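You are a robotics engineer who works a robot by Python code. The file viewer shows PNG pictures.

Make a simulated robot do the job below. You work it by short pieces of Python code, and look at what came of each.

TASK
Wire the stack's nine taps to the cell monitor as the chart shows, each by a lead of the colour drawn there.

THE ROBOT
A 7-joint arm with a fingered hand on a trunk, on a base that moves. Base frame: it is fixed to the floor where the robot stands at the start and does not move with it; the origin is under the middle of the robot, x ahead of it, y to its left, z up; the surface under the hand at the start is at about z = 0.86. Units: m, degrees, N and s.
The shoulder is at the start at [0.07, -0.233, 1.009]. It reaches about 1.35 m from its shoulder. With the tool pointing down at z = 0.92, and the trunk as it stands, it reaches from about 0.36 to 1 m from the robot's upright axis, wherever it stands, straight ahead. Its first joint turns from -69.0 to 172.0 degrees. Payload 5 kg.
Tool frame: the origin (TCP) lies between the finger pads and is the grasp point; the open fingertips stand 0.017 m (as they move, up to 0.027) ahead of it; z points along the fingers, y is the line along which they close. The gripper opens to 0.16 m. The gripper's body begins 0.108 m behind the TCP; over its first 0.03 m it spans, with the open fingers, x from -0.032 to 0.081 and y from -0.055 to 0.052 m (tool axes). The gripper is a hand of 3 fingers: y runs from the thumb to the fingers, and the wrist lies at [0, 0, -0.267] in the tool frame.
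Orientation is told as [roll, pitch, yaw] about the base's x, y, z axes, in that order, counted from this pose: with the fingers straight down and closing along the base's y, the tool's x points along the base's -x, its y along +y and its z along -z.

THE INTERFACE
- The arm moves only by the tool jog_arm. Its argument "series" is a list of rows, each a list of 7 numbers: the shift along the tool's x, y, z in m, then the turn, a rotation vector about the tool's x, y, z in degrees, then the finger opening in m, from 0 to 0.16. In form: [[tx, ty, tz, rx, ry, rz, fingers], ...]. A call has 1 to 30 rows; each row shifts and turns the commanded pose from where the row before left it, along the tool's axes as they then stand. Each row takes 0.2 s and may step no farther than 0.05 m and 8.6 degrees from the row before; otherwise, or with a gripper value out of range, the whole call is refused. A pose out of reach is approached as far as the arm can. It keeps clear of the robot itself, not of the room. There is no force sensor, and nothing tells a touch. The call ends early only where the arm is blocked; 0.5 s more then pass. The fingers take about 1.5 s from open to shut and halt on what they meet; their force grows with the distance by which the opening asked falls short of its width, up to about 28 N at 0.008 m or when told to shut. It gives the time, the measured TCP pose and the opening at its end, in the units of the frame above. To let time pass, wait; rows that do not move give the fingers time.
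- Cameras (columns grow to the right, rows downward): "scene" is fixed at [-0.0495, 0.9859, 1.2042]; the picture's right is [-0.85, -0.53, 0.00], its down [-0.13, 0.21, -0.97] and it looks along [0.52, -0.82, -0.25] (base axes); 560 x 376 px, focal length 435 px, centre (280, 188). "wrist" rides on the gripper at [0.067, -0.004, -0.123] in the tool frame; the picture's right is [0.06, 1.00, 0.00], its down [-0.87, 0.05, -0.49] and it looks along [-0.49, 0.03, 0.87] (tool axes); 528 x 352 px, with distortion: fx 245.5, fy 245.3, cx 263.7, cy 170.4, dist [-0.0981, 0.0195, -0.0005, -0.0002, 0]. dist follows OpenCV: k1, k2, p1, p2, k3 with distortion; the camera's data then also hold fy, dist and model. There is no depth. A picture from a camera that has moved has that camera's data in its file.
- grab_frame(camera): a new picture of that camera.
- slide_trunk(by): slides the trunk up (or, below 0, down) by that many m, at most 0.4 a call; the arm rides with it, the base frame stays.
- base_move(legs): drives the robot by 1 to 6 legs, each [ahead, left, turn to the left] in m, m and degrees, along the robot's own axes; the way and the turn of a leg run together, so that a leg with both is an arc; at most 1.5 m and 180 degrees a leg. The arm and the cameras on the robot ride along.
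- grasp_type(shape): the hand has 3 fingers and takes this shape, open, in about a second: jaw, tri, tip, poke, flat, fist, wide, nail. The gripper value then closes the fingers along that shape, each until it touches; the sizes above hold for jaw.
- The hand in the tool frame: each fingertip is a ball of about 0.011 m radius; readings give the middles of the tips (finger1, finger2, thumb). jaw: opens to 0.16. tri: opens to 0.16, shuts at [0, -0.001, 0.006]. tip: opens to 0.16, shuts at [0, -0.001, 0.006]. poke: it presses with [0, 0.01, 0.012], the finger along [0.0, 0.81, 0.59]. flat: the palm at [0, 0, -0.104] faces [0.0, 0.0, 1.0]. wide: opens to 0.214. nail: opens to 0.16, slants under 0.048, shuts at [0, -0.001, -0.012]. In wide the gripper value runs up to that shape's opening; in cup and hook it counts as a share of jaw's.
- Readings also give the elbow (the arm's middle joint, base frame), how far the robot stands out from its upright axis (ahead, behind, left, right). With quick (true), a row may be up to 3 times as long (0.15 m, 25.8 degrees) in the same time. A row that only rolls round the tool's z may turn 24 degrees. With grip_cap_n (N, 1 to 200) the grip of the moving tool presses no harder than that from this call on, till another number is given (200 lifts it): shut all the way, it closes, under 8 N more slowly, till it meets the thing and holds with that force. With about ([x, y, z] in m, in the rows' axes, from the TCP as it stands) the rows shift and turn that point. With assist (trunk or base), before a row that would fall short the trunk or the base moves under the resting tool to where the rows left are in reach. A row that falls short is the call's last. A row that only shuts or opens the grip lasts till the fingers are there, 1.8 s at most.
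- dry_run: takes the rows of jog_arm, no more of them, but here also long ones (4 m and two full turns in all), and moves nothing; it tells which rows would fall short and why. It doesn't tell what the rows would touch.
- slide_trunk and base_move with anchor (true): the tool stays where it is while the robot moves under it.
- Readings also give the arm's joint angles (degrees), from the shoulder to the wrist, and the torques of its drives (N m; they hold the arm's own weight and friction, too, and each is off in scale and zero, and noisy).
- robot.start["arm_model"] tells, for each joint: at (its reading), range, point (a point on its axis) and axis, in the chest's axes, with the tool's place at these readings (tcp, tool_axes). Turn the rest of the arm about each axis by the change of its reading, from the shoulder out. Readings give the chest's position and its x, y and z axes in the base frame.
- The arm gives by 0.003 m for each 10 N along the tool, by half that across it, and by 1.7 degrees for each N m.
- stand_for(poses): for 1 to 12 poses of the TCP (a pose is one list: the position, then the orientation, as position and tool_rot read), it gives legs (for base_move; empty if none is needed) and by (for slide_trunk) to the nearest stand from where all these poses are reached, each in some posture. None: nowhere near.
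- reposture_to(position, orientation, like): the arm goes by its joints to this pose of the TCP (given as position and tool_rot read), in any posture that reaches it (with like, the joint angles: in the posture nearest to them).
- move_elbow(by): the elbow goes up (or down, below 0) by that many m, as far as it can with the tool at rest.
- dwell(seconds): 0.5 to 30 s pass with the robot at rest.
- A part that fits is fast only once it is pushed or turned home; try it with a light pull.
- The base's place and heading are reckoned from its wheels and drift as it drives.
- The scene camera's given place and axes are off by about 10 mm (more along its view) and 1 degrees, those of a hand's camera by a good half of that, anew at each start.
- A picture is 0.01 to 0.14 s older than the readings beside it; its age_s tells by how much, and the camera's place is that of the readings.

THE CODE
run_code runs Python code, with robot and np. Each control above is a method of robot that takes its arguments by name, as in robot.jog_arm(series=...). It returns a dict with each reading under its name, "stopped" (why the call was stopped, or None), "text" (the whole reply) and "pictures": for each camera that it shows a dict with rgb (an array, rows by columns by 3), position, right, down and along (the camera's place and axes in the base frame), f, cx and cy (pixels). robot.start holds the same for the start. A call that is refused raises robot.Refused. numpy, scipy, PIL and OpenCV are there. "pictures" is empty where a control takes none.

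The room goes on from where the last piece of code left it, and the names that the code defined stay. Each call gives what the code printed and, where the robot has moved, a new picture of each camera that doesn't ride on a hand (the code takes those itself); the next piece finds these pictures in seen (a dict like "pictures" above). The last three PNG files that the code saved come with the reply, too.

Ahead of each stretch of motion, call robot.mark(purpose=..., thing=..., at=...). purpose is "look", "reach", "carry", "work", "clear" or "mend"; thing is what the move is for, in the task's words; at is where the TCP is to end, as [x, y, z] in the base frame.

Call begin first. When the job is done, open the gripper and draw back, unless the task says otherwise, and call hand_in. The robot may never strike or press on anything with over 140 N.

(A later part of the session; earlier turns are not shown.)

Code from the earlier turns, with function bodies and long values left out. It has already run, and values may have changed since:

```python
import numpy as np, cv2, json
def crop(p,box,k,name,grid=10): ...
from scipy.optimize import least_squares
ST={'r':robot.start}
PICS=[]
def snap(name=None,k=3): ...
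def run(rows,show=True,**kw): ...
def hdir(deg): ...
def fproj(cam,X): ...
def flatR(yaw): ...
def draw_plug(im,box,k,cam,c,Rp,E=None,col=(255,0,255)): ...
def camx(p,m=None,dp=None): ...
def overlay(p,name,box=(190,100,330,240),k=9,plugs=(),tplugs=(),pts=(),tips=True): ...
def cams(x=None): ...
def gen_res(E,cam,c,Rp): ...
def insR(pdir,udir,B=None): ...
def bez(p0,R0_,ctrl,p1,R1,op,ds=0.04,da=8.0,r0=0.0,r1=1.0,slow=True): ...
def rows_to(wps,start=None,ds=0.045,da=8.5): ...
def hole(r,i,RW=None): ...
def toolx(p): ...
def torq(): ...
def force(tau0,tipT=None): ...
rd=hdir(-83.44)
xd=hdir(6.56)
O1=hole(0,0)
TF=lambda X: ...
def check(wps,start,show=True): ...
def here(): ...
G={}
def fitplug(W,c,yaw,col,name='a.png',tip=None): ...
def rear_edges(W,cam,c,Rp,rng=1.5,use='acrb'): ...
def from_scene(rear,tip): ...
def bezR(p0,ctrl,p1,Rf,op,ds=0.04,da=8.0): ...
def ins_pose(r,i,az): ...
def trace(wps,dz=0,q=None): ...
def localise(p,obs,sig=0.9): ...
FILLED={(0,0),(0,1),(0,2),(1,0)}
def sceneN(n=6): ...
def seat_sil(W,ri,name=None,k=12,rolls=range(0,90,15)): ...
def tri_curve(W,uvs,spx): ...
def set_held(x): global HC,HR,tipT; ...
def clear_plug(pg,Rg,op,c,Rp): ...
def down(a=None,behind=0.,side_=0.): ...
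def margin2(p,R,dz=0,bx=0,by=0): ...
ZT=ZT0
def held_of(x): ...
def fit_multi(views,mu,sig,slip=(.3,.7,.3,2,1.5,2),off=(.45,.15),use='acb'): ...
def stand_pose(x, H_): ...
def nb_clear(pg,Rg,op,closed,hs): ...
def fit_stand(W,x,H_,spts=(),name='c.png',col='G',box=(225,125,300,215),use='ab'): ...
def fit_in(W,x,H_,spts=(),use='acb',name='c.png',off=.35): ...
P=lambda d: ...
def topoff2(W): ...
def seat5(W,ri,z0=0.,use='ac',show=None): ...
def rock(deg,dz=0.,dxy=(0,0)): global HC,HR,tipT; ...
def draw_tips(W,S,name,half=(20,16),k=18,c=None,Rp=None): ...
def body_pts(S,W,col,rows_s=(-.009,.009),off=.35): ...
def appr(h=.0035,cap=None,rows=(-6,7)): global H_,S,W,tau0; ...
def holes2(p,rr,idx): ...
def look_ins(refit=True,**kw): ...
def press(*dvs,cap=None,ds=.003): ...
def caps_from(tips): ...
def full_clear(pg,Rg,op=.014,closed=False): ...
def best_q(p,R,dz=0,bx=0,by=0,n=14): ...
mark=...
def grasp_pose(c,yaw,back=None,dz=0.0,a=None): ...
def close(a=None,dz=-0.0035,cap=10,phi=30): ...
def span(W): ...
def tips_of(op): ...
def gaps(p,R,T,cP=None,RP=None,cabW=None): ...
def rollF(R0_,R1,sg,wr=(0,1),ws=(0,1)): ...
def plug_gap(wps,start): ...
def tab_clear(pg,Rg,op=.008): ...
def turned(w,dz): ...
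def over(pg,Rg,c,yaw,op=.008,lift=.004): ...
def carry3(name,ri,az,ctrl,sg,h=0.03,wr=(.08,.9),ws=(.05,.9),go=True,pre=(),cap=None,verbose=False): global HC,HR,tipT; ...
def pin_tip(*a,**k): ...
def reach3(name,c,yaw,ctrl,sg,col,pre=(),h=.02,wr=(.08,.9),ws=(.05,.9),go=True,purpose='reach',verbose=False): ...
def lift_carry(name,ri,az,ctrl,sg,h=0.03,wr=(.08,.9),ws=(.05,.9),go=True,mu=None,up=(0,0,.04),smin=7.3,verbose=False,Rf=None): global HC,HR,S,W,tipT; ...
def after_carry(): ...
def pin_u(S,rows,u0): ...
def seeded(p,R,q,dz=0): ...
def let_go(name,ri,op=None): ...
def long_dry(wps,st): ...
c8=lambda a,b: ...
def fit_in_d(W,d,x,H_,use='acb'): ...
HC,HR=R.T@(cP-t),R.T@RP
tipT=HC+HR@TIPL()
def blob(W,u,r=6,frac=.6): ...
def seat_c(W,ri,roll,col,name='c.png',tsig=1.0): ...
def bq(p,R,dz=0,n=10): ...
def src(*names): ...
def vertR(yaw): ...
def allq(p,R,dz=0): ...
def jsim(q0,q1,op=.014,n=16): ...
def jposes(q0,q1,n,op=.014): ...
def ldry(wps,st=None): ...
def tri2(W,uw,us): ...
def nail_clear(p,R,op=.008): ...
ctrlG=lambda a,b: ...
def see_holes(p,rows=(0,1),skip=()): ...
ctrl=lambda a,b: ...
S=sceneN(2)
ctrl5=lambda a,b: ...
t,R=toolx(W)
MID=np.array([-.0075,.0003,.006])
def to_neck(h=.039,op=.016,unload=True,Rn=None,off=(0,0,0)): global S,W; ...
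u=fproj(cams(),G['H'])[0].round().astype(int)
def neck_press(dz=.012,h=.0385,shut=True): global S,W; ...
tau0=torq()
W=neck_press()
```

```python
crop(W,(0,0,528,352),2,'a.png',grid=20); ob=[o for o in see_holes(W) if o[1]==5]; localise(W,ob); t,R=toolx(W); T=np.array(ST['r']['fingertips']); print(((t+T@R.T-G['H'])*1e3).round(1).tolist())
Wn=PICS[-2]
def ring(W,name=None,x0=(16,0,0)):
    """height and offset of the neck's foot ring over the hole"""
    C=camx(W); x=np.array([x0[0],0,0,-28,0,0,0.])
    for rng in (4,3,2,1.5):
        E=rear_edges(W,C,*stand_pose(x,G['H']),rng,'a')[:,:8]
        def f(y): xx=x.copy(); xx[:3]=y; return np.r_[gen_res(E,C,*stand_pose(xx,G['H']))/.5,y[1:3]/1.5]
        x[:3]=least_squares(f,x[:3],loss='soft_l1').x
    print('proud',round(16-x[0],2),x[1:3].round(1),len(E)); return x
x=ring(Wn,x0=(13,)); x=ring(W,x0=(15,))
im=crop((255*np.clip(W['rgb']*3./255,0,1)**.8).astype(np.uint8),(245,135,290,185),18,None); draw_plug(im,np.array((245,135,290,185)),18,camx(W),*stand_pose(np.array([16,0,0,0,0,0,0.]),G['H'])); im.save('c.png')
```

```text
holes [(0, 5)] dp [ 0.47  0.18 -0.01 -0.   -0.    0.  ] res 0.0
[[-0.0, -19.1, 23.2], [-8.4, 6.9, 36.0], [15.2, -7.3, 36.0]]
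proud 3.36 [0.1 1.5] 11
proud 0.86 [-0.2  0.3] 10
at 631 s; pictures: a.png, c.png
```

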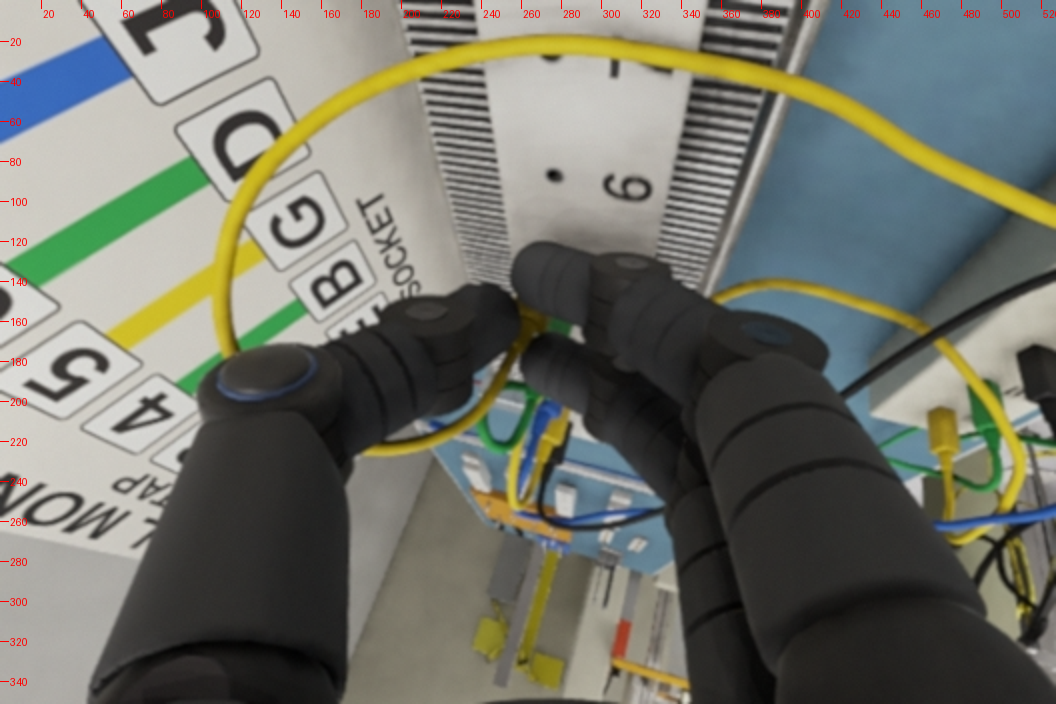

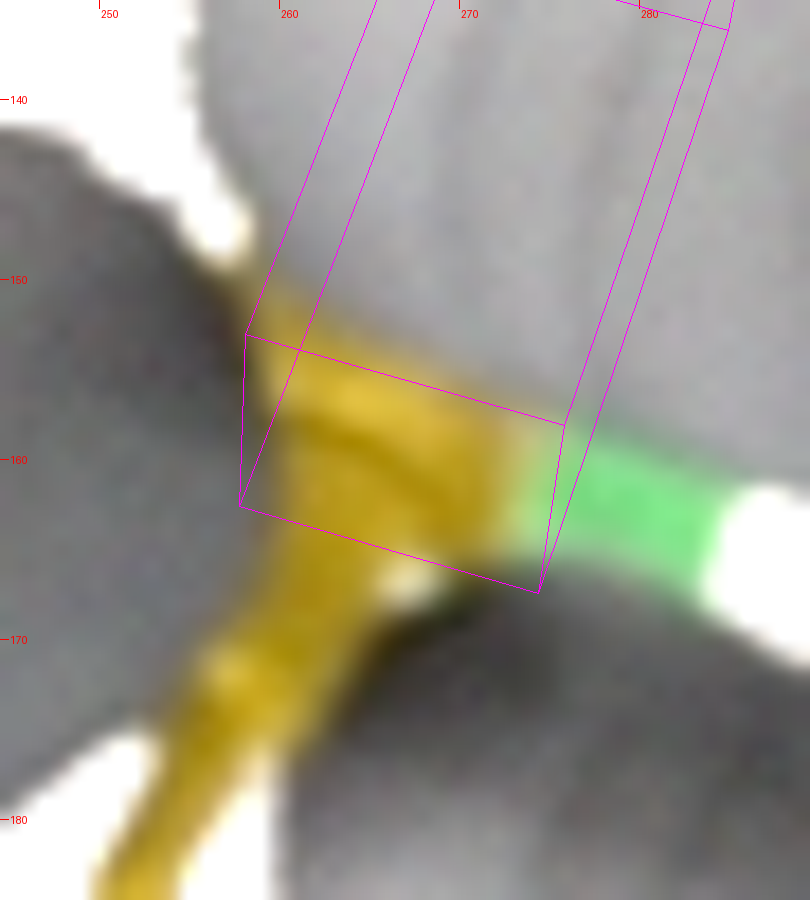

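```python
def neck_step(dv,ds=.004,holes=None):
    global W,S
    t,R=here(); r=run(rows_to([(t+np.array(dv)/1e3,R,0.0,ds)],start=(t,R)),False); W=snap(); localise(W,[o for o in see_holes(W) if holes is None or o[1] in holes]); S=sceneN(2); t,R=toolx(W); T=np.array(r['fingertips'])
    print('tips-hole',((t+T@R.T-G['H'])*1e3).round(1).tolist(),'F',force(tau0,MID).round(1),'op',r['opening']); ring(W,x0=(15.3,))
    u=fproj(cams(),G['H'])[0].round().astype(int); crop(S,(u[0]-22,u[1]-34,u[0]+26,u[1]+8),20,'b.png',grid=5); overlay(W,'c.png',box=(225,115,315,215),k=9,tips=False); return W
W=neck_step([-.8,.5,-3],holes=(5,))
```

```text
holes [(0, 5)] dp [-0.5   0.6   0.16  0.    0.   -0.  ] res 0.0
tips-hole [[-0.4, -18.7, 22.3], [-8.7, 7.3, 35.1], [15.2, -5.4, 34.6]] F [-4.   5.9 32.5] op 0.0004
proud 1.05 [-0.3 -0.3] 9
at 632 s; pictures: scene, b.png, c.png
```

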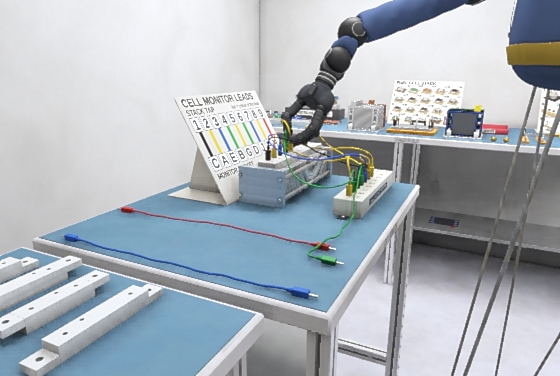

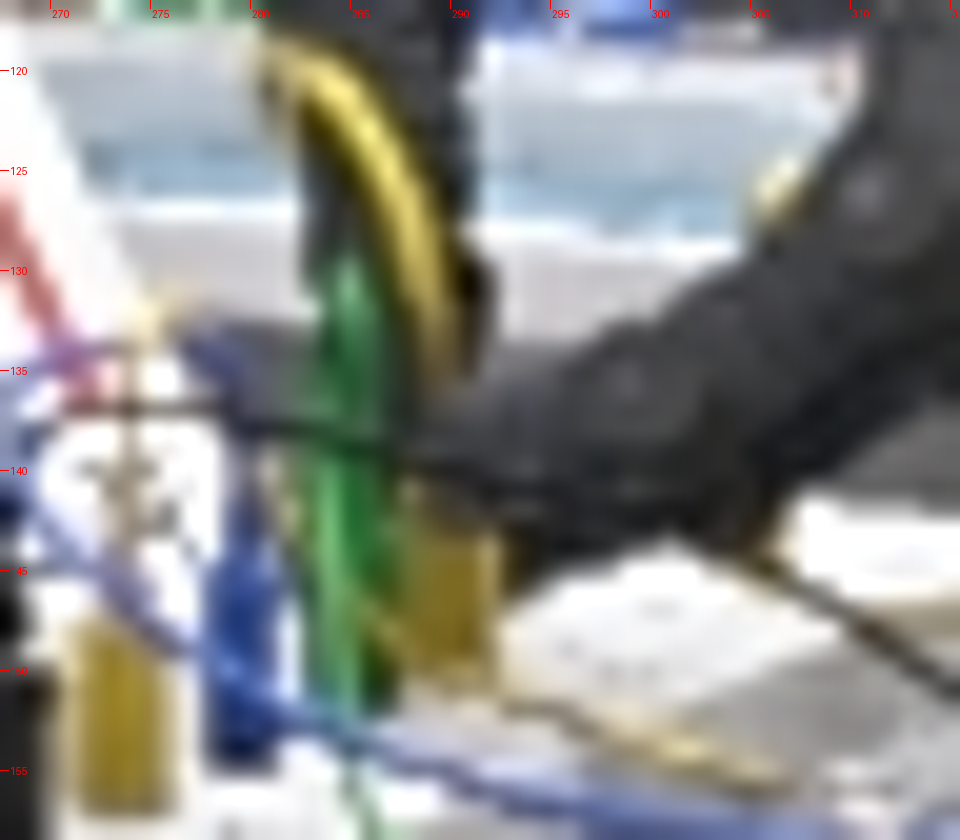

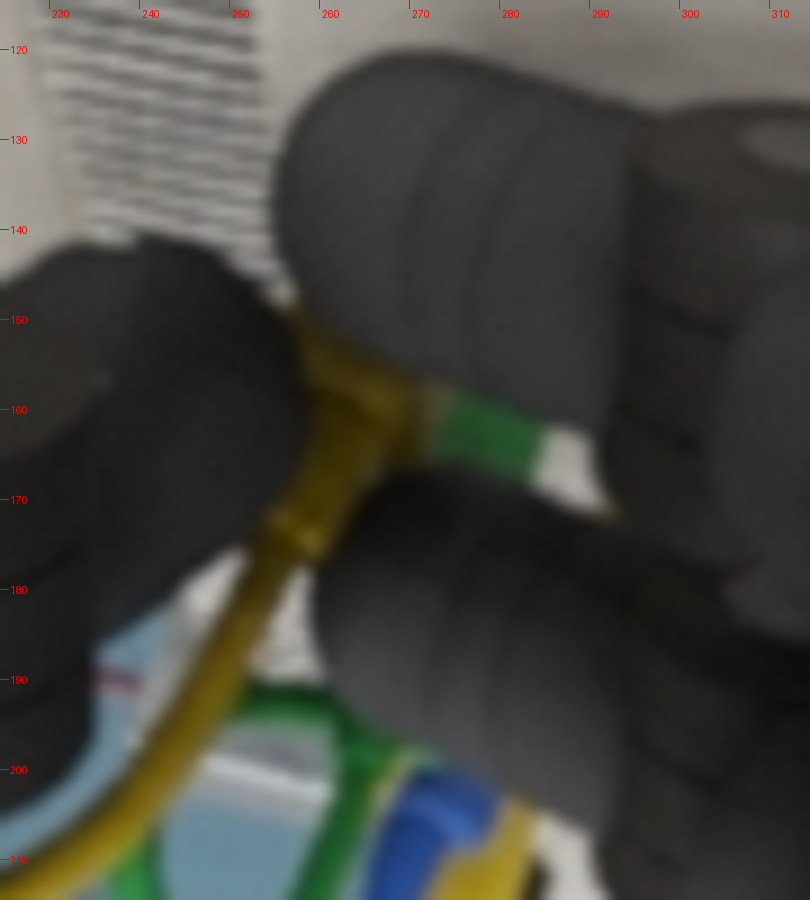

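```python
mark('work','light pull on the yellow plug in tap 5',G['H']+[0,0,.04]); W=neck_step([-.7,.7,15],ds=.005,holes=(5,))
```

```text
holes [(0, 5)] dp [ 0.92  0.62  0.46 -0.   -0.    0.  ] res 0.1
tips-hole [[-1.3, -18.4, 26.3], [-7.5, 8.4, 38.7], [10.7, -6.2, 38.1]] F [ 2.3  0.3 -4.7] op 0.0
proud 0.64 [-0.3 -4.7] 11
at 633 s; pictures: scene, b.png, c.png
```

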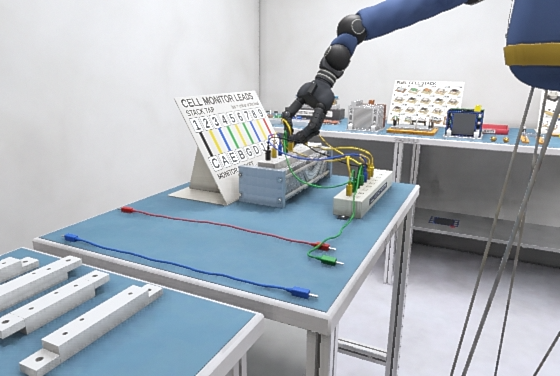

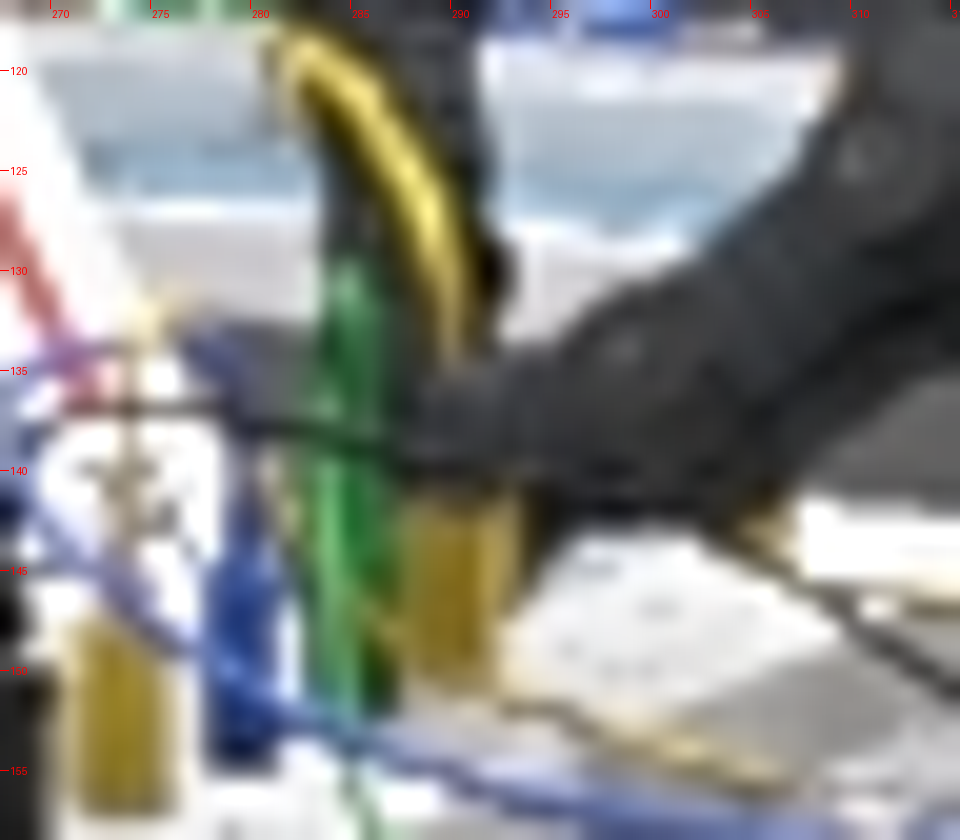

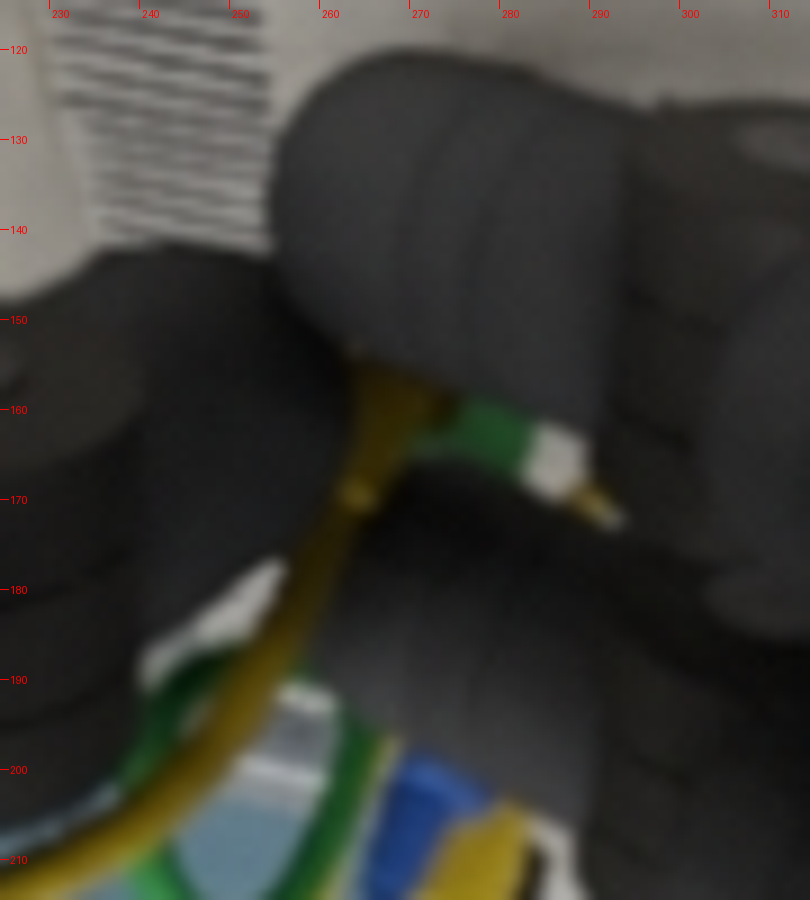

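```python
FILLED.add((0,4)); t,R=here(); ud=hdir(G['az']); pre=[(t-[0,0,.001],R,.019)]+bez(t,R,[t+ud*.008+[0,0,.012]],t+ud*.02+[0,0,.036],R,.019,ds=.03,slow=False)
mark('clear','yellow plug in tap 5',pre[-1][0]); run(rows_to(pre,start=(t,R)),False); W=snap('b.png',2); G['Wrel']=W; localise(W,see_holes(W)); x=seat_sil(W,(0,4),'c.png'); S=sceneN(4); crop(S,(250,95,400,200),9,'a.png')
```

```text
holes [(0, 5), (0, 6)] dp [ 0.37  0.12 -0.52 -0.01 -0.    0.01] res 0.3
(0, 4) z 0.29 roll 93 tilt -0.2 -0.2 bias -0.01 n 42 score 0.18
at 635 s; pictures: scene, b.png, c.png, a.png
```

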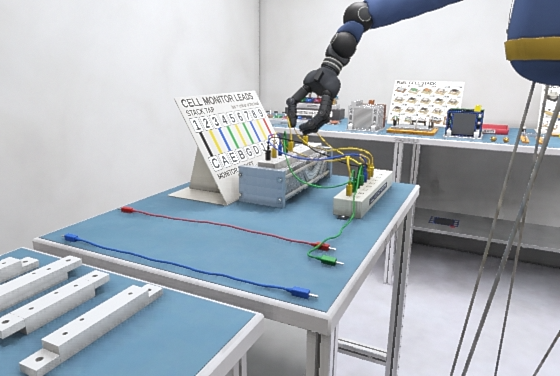

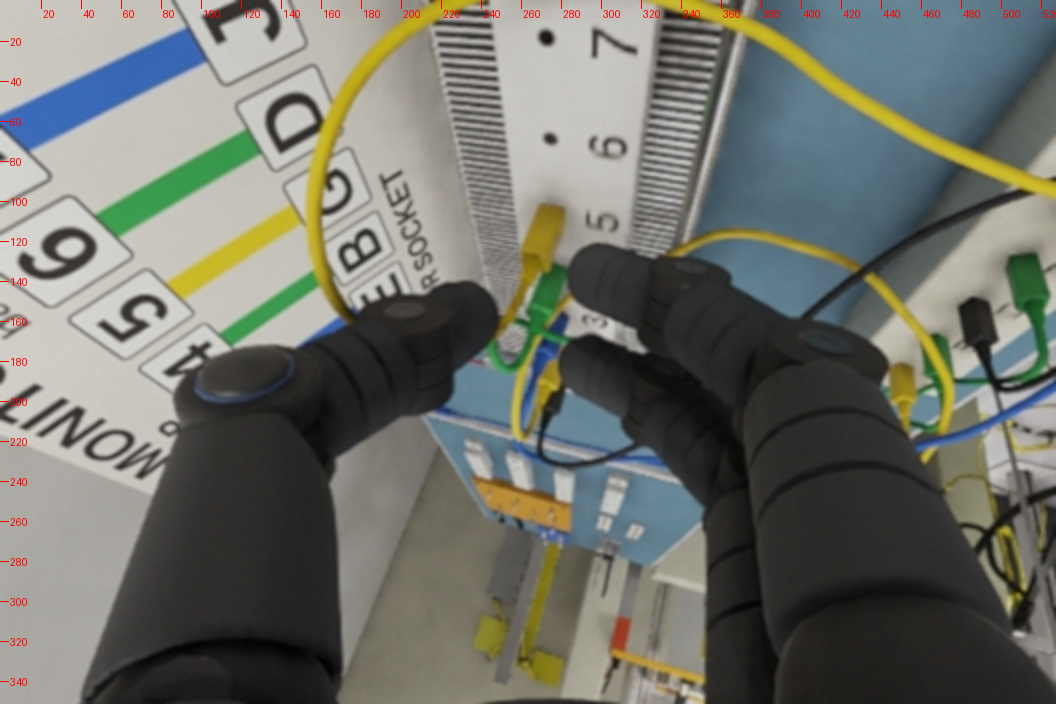

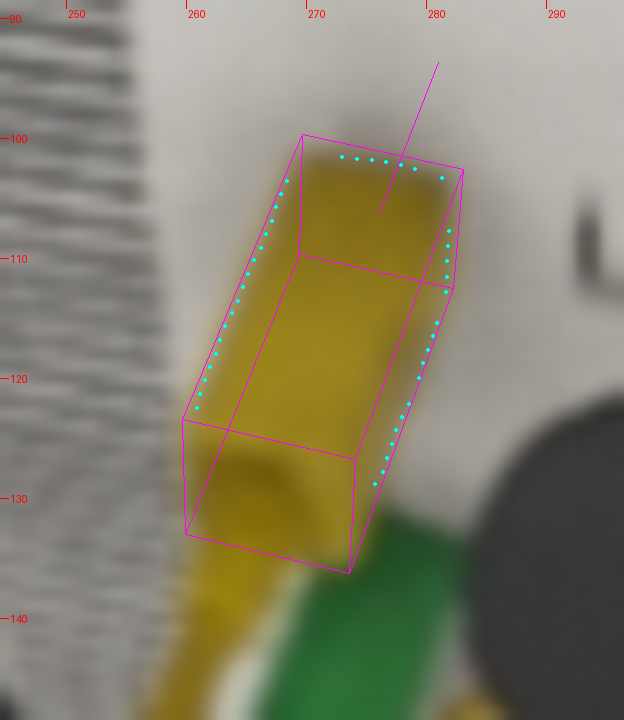

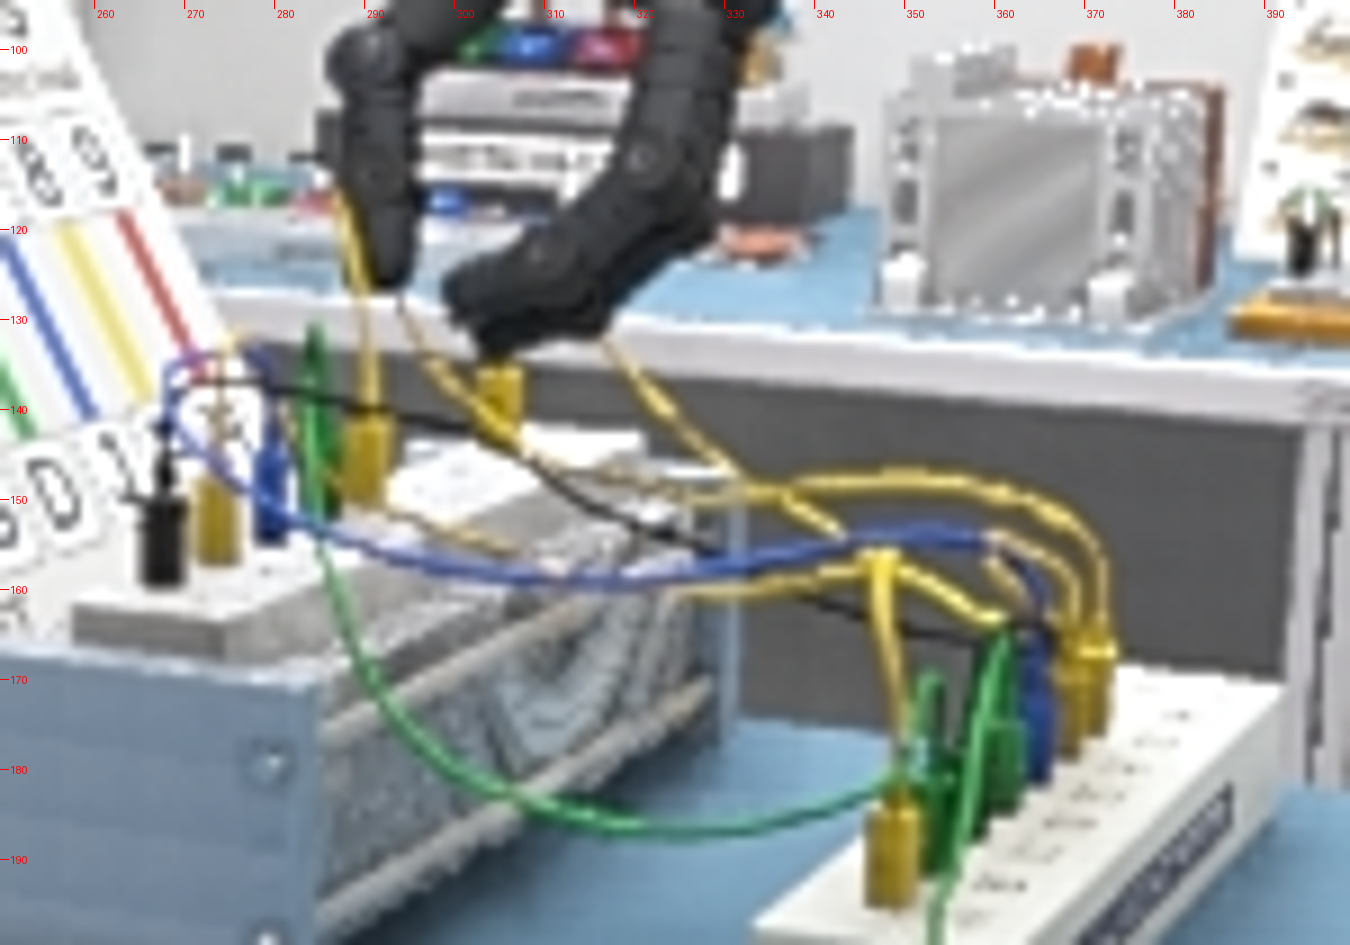

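```python
tri_curve(W,[(157,110),(170,55),(205,12),(380,18),(440,60)],[(287,116),(290,122),(294,129),(298,136),(306,143),(315,147),(328,150),(345,148)])
cG,yG=from_scene((320.3,258),(343,263)); print(cG,yG); cR,yR=np.array([.293,.2845,ZT+.0057]),181
cG=np.array([.252,.339,ZT+.0057]); yG=183
for dy in(0,3,6,-3):
    G['dyaw']=dy; p_,R_=grasp_pose(cG,yG); print(dy,over(p_,R_,cR,yR),over(p_,R_,cR,yR,op=.014,lift=0),full_clear(p_,R_),bq(p_,R_))
G['dyaw']=0
ctrl=lambda a,b:[a+[-.01,-.02,.13],a+[-.12,.22,.16],b+[.06,-.02,.18]]
reach3('x',cG,yG,ctrl,+1,'G',wr=(.1,.85),ws=(.15,.9),go=False,verbose=True,h=.028)
```

```text
(157, 110) [0.036 0.208 1.051] 0.1
(170, 55) [0.032 0.226 1.031] 0.1
(205, 12) [0.022 0.235 1.007] 0.1
(380, 18) [-0.061  0.222  0.97 ] 0.1
(440, 60) [-0.1    0.204  0.971] 0.1
len 0.0437
[0.2553 0.3351 0.8663] -175.29875872364576
0 -0.6 -3.7 {'stack': 175, 'mon': 193, 'chart': 182, 'plugs': 207} (14, [74, -9, -127, 71, -68, 56, 40])
3 2.3 -0.5 {'stack': 187, 'mon': 197, 'chart': 191, 'plugs': 218} (12, [74, -11, -128, 68, -72, 56, 36])
6 5.3 2.8 {'stack': 199, 'mon': 200, 'chart': 201, 'plugs': 222} (9, [76, -14, -132, 68, -70, 59, 34])
-3 -3.2 -6.8 {'stack': 163, 'mon': 190, 'chart': 174, 'plugs': 195} (17, [73, -6, -125, 72, -67, 54, 44])
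{'stack': (0.065, 'f1'), 'mon': (0.177, 'thP'), 'chart': (0.137, 'th'), 'table': (0.028, 'thP')} ik 0.0 [  77.   -8. -127.   73.  -67.   58.   42.]
plug gap (0.045, 0) at grasp {'stack': 175, 'mon': 193, 'chart': 182, 'plugs': 207}
19 every row is in reach
[ 0.56 -0.09  1.06] [  82.   64. -101.  114.  -42.   -0.  -48.] el [ 0.19 -0.57  1.48] 0.0
[ 0.55 -0.08  1.1 ] [ 83.  65. -99. 118. -45.  -1. -45.] el [ 0.19 -0.57  1.49] 0.0
[ 0.53 -0.05  1.12] [ 84.  64. -96. 121. -48.  -3. -36.] el [ 0.2  -0.57  1.49] 0.0
[ 0.52 -0.02  1.14] [ 85.  60. -95. 121. -54.   0. -25.] el [ 0.23 -0.55  1.49] 0.0
[0.5  0.01 1.14] [ 87.  56. -94. 121. -59.   4. -16.] el [ 0.26 -0.53  1.5 ] 0.0
[0.48 0.04 1.15] [ 87.  51. -94. 120. -62.   8.  -7.] el [ 0.3 -0.5  1.5] 0.0
[0.47 0.07 1.14] [ 88.  46. -95. 119. -65.  11.   2.] el [ 0.33 -0.46  1.51] 0.0
[0.45 0.1  1.14] [ 88.  42. -96. 117. -66.  15.  10.] el [ 0.36 -0.43  1.51] 0.0
[0.43 0.13 1.13] [ 89.  37. -97. 114. -68.  19.  17.] el [ 0.39 -0.39  1.51] 0.0
[0.41 0.16 1.12] [ 88.  32. -99. 111. -68.  23.  23.] el [ 0.42 -0.35  1.5 ] 0.0
[0.39 0.19 1.11] [  88.   27. -101.  108.  -69.   27.   29.] el [ 0.44 -0.3   1.5 ] 0.0
[0.38 0.22 1.09] [  87.   22. -103.  104.  -69.   31.   34.] el [ 0.45 -0.26  1.49] 0.0
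[0.36 0.24 1.07] [  86.   17. -105.  100.  -70.   36.   38.] el [ 0.47 -0.21  1.48] 0.0
[0.34 0.27 1.05] [  85.   12. -108.   95.  -70.   40.   41.] el [ 0.47 -0.16  1.46] 0.0
[0.33 0.29 1.02] [  83.    6. -112.   89.  -71.   45.   44.] el [ 0.48 -0.11  1.45] 0.0
[0.31 0.3  0.99] [  82.    1. -117.   82.  -73.   51.   45.] el [ 0.47 -0.05  1.43] 0.0
[0.3  0.32 0.96] [  80.   -5. -123.   76.  -73.   57.   40.] el [0.47 0.   1.41] 0.0
[0.28 0.33 0.92] [  78.   -7. -125.   74.  -71.   57.   40.] el [0.46 0.02 1.39] 0.0
[0.28 0.33 0.9 ] [  77.   -8. -126.   72.  -69.   57.   40.] el [0.45 0.03 1.38] 0.0
at 635 s; pictures: scene
```

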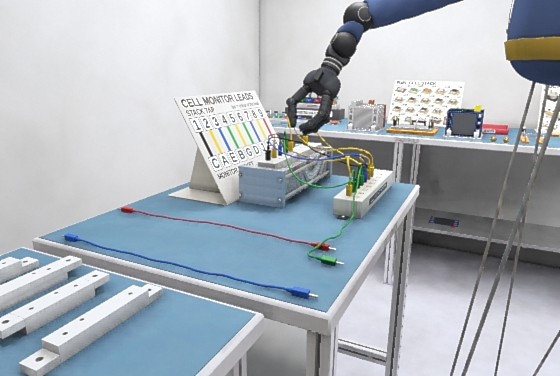

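```python
G['dyaw']=2; ctrl=lambda a,b:[a+[-.005,-.06,.14],a+[-.12,.22,.16],b+[.06,-.02,.18]]
W=reach3('free plug of the green lead',cG,yG,ctrl,+1,'G',wr=(.12,.85),ws=(.18,.9),h=.024); S=sceneN(2); crop(S,(230,110,400,290),6,'c.png')
```

```text
{'stack': (0.064, 'f1'), 'mon': (0.179, 'thP'), 'chart': (0.136, 'th'), 'table': (0.024, 'thP')} ik 0.0 [  78.  -10. -129.   72.  -68.   59.   40.]
plug gap (0.046, 0) at grasp {'stack': 183, 'mon': 195, 'chart': 188, 'plugs': 215}
20 every row is in reach
t 639.7 stop None p [0.2751, 0.3303, 0.9033] rot [44.6, 48.3, 57.8] op 0.0158 q [78.0, -8.9, -127.6, 73.4, -68.5, 58.3, 40.0]
plug [0.252  0.3394 0.8663] 181.7 48 rms 0.46 tip [268.3195 143.5139]
at 640 s; pictures: scene, b.png, a.png, c.png
```

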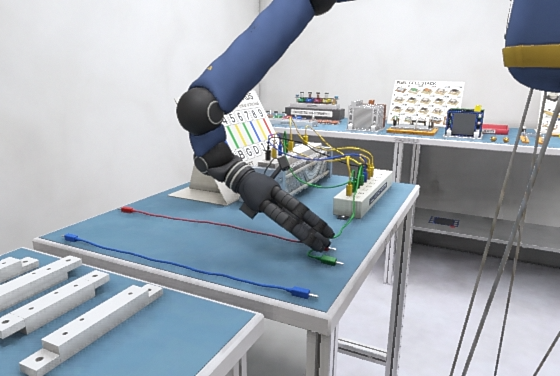

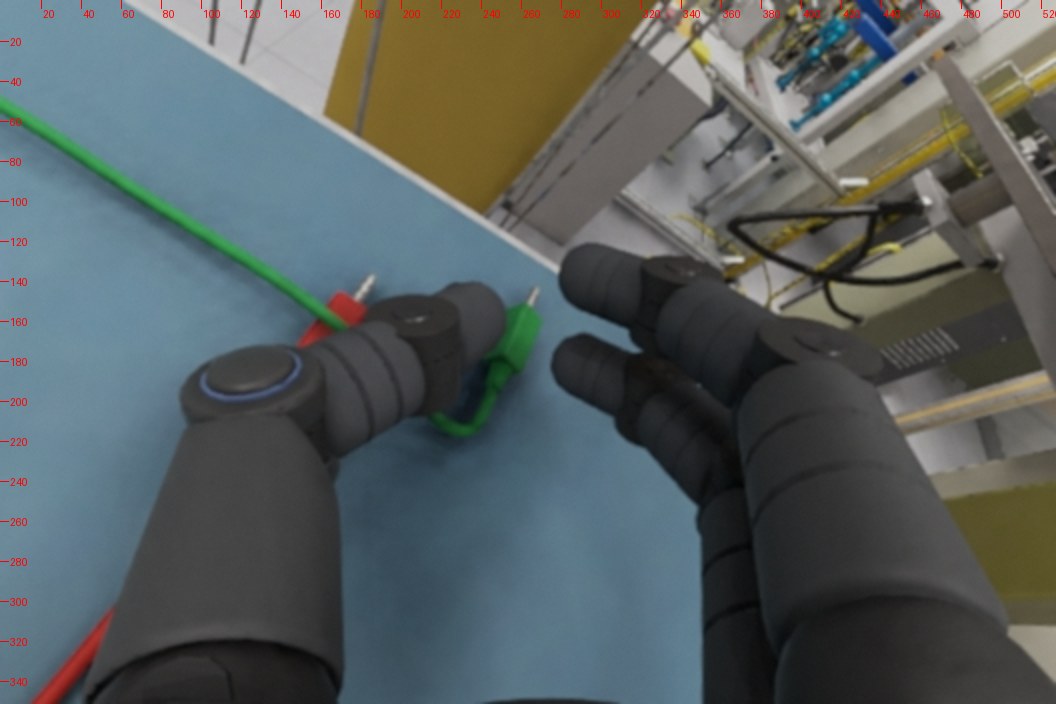

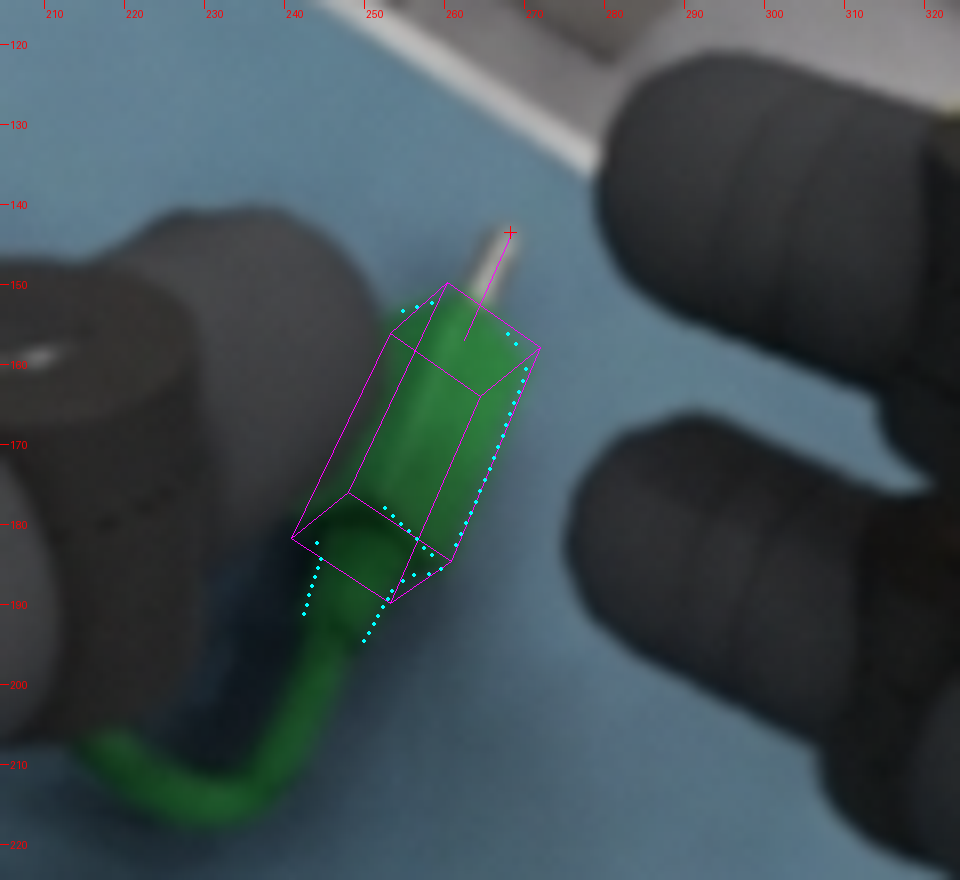

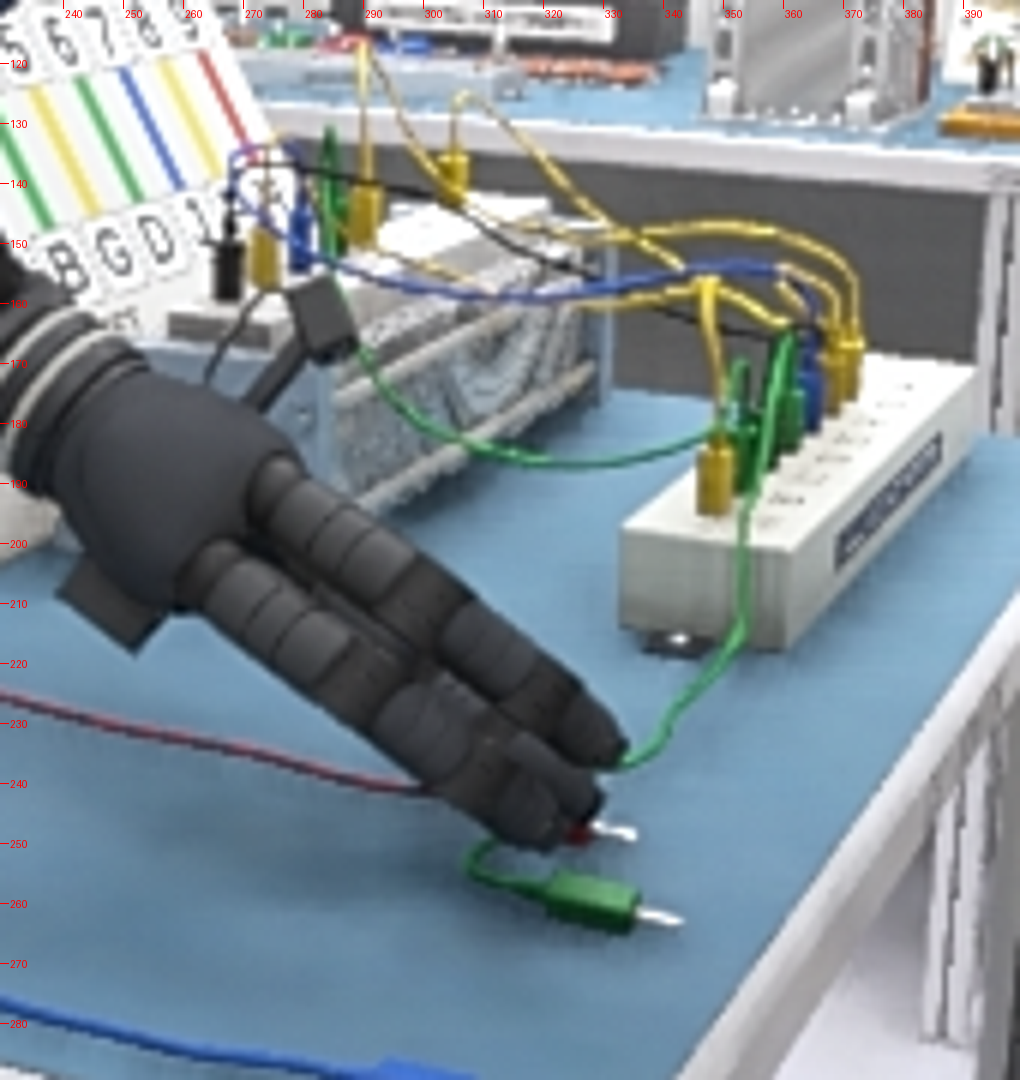

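```python
def fromTF(P): P=np.atleast_2d(P); return np.c_[(O1+P[:,:1]*xd+P[:,1:2]*rd)[:,:2],P[:,2]]
def dens(P,n=8): P=np.array(P); return np.concatenate([np.linspace(a,b,n) for a,b in zip(P,P[1:])])
YL=fromTF([(0,.144,1.007),(.003,.15,1.035),(.015,.17,1.058),(.028,.19,1.06),(.036,.208,1.051),(.032,.226,1.031),(.022,.235,1.007),(0,.238,.985),(-.03,.232,.972),(-.061,.222,.97),(-.1,.204,.971)]); print(fproj(cams(),YL).round(0).tolist())
def cab_gap(p,R,L,op=.002):
    S_=caps_from(tips_of(op)); X=p+S_[:,:3]@R.T; D=np.linalg.norm(X[:,None]-dens(L)[None],axis=2)-S_[:,3:4]-.0016; i,j=np.unravel_index(D.argmin(),D.shape); return round(D.min()*1e3),int(S_[i,4]),TF(dens(L)[j:j+1])[0].round(3).tolist()
pg,Rg=grasp_pose(G['c'],G['yaw']); G['hc'],G['hR']=Rg.T@(G['c']-pg),Rg.T@flatR(G['yaw']); set_held(np.array([1,0,-2.5,-4,-1,2.]))
for az in(-105,-118,-135,-150,-165):
    p_,R_=ins_pose(0,5,az); print(az,full_clear(p_,R_,.002)['plugs'],full_clear(p_,R_,.019)['plugs'],[cab_gap(p_+[0,0,h],R_,YL)[:2] for h in(0,.02,.046,.07)],[cab_gap(p_+[0,0,h]-xd*.025,R_,YL)[:2] for h in(.046,.07,.1)])
```

```text
[[291.0, 138.0], [291.0, 128.0], [290.0, 119.0], [289.0, 117.0], [289.0, 119.0], [292.0, 125.0], [296.0, 133.0], [303.0, 141.0], [311.0, 146.0], [320.0, 148.0], [330.0, 150.0]]
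-105 19 23 [(-15, 2), (-8, 2), (-2, 2), (-1, 2)] [(19, 2), (20, 2), (34, 2)]
-118 16 19 [(-6, 2), (0, 2), (3, 2), (2, 2)] [(25, 2), (23, 2), (36, 2)]
-135 13 13 [(6, 2), (10, 2), (11, 2), (7, 2)] [(32, 2), (28, 2), (40, 2)]
-150 9 8 [(16, 2), (14, 1), (9, 1), (10, 1)] [(29, 1), (33, 2), (43, 2)]
-165 5 3 [(13, 1), (9, 1), (6, 1), (7, 1)] [(26, 1), (30, 1), (44, 1)]
at 640 s; pictures: none, as the robot has not moved
```

```python
Ri=insR(HR[:,0],hdir(-135)); pS=hole(0,5)+[0,0,.03]-Ri@tipT; a=pg+[0,0,.035]
ctrl6=lambda a,b:[a+[.02,-.03,.16],np.array([.41,.14,1.25]),b+[-.035,.0,.20]]
wps=bezR(a,ctrl6(a,pS),pS,rollF(Rg,Ri,0,(.08,.9),(.05,.8)),0.0,da=8.3)
q=trace(wps); check(wps,(a,Rg)); d=ldry([(pg,Rg,.01),(a,Rg,0.)]+wps); print(len(wps),d)
print([float(round(np.linalg.norm(w[0]+w[1]@(HC-HR[:,0]*.025)-hole(1,3)-[0,0,.04]),3)) for w in wps]); print([cab_gap(w[0],w[1],YL)[0] for w in wps[-6:]])
G['notip']=True
if 'every row' in d: down(); crop(G['W'],(0,0,528,352),2,'b.png')
```

```text
[0.26 0.33 0.93] [  79.   -6. -124.   78.  -68.   55.   44.] el [0.46 0.01 1.39] 0.0
[0.27 0.32 0.97] [  81.   -2. -120.   85.  -67.   51.   49.] el [ 0.47 -0.03  1.42] 0.0
[0.28 0.3  1.  ] [  84.    4. -116.   93.  -65.   45.   51.] el [ 0.48 -0.08  1.45] 0.0
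[0.3  0.28 1.03] [  88.    8. -114.  100.  -63.   40.   51.] el [ 0.48 -0.12  1.48] 0.0
[0.31 0.26 1.06] [  91.   13. -112.  105.  -62.   36.   51.] el [ 0.48 -0.17  1.51] 0.0
[0.33 0.24 1.09] [  94.   17. -111.  110.  -61.   31.   49.] el [ 0.47 -0.21  1.54] 0.0
[0.35 0.21 1.11] [  97.   22. -110.  115.  -60.   27.   46.] el [ 0.45 -0.25  1.57] 0.0
[0.36 0.19 1.13] [  99.   26. -110.  119.  -60.   23.   43.] el [ 0.44 -0.29  1.59] 0.0
[0.38 0.16 1.15] [ 101.   31. -109.  122.  -60.   19.   39.] el [ 0.41 -0.33  1.61] 0.0
[0.4  0.13 1.16] [ 103.   36. -109.  125.  -60.   15.   34.] el [ 0.39 -0.37  1.62] 0.0
[0.42 0.1  1.17] [ 104.   41. -109.  127.  -60.   10.   28.] el [ 0.36 -0.41  1.62] 0.0
[0.44 0.06 1.18] [ 104.   46. -108.  128.  -59.    5.   22.] el [ 0.33 -0.45  1.61] 0.0
[0.47 0.03 1.18] [ 104.   51. -108.  129.  -59.    0.   14.] el [ 0.29 -0.49  1.6 ] 0.0
[ 0.49 -0.    1.18] [ 102.   56. -107.  130.  -57.   -5.    6.] el [ 0.26 -0.52  1.58] 0.0
[ 0.51 -0.03  1.17] [  99.   61. -106.  130.  -53.  -10.   -4.] el [ 0.22 -0.55  1.56] 0.0
[ 0.53 -0.06  1.15] [  95.   65. -106.  128.  -49.  -14.  -14.] el [ 0.19 -0.57  1.53] 0.0
[ 0.55 -0.09  1.13] [  92.   66. -105.  125.  -47.  -13.  -22.] el [ 0.18 -0.57  1.52] 0.0
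[ 0.56 -0.1   1.09] [  88.   66. -104.  121.  -44.  -13.  -29.] el [ 0.18 -0.57  1.5 ] 0.0
[ 0.57 -0.11  1.06] [  84.   65. -104.  118.  -41.  -13.  -33.] el [ 0.19 -0.57  1.48] 0.0
[ 0.57 -0.11  1.04] [  81.   65. -102.  117.  -40.  -14.  -34.] el [ 0.19 -0.57  1.47] 0.0
{'stack': (0.043, 'f1'), 'mon': (0.174, 'f1P'), 'chart': (0.122, 'th'), 'table': (0.057, 'thP')} ik 0.0 [ 76.  65. -96. 117. -43. -14. -35.]
20 every row is in reach
[0.397, 0.383, 0.369, 0.355, 0.343, 0.331, 0.321, 0.313, 0.307, 0.302, 0.299, 0.297, 0.296, 0.294, 0.292, 0.288, 0.281, 0.271, 0.261, 0.256]
[127, 95, 63, 31, 10, 11]
plug [0.253  0.3369 0.8663] 183.9 55 rms 0.75 tip None
err (p,s,u) [-0.9 -1.2  1.9] F 3.8
at 641 s; pictures: scene, a.png, b.png
```

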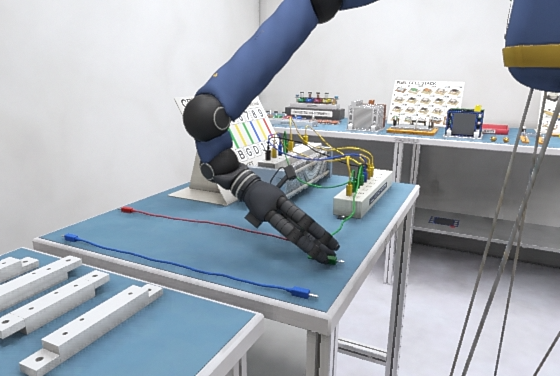

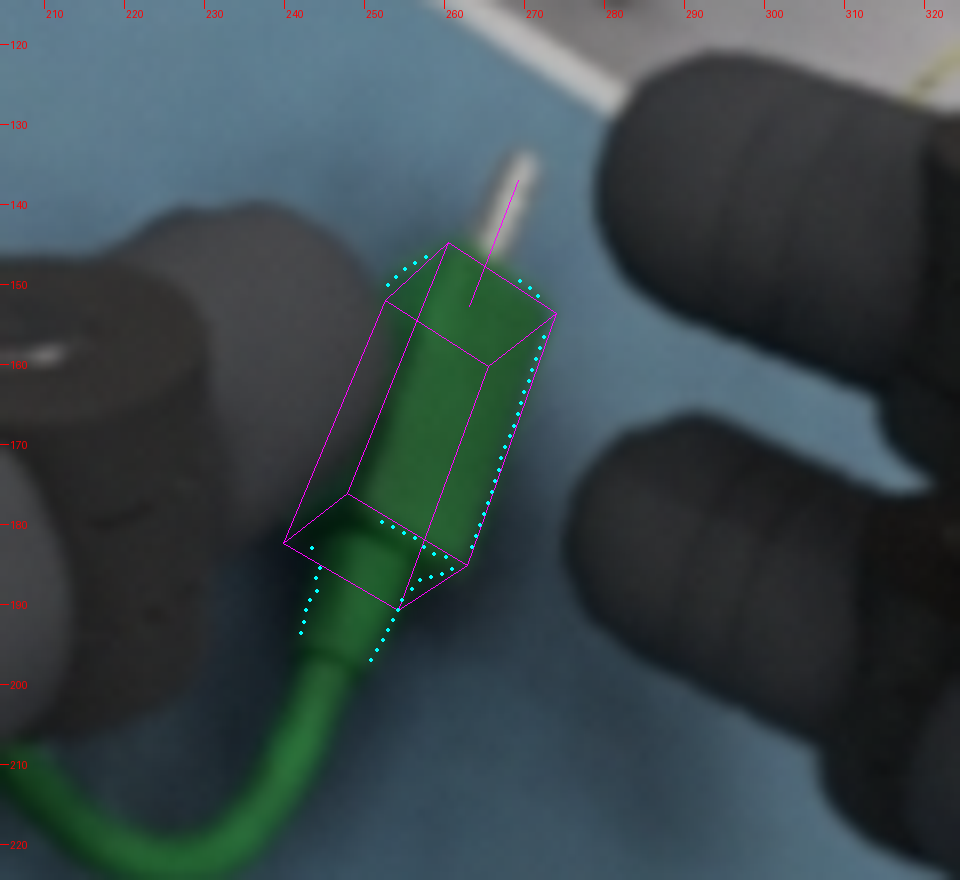

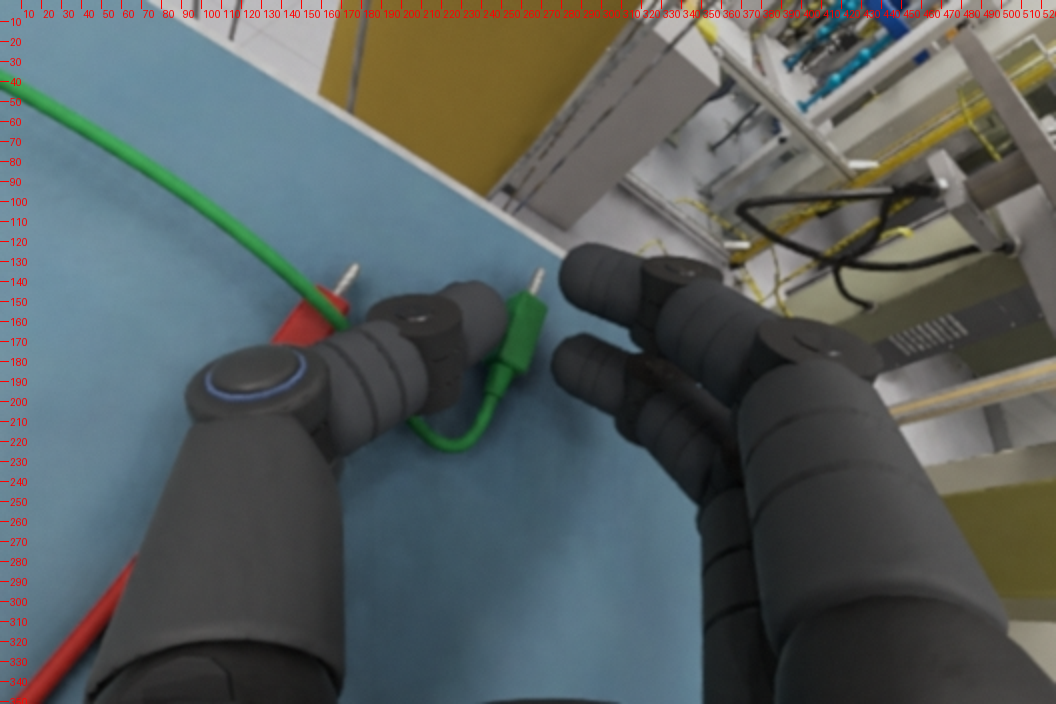

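```python
G['notip']=False; fitplug(G['W'],G['c'],G['yaw'],'G','c.png'); G['dyaw']=1
close(phi=32); print(span(G['Wc'])); overlay(G['Wc'],'a.png',box=(205,115,325,225),k=8,tips=False); crop(G['Wc'],(60,90,330,300),4,'b.png')
```

```text
plug [0.2526 0.3369 0.8663] 183.9 55 rms 1.18 tip [270.5231 134.0503]
closed 0.0027 [ 0.0146  0.0049  0.0069 -0.0147  0.0179  0.0076 -0.0006 -0.0099  0.0027] gap 31.6 F 30.5 h f1 f2 th [26.9 10.4 10.9] unmoved plug (p,s,u) [  9.3  -6.8 -11.3]
tips from the plug [[3.8, 10.0, 21.2], [-3.8, -16.3, 4.7], [-10.0, 14.6, 5.2]]
([268.12, 278.02], 9.9)
at 643 s; pictures: scene, c.png, a.png, b.png
```

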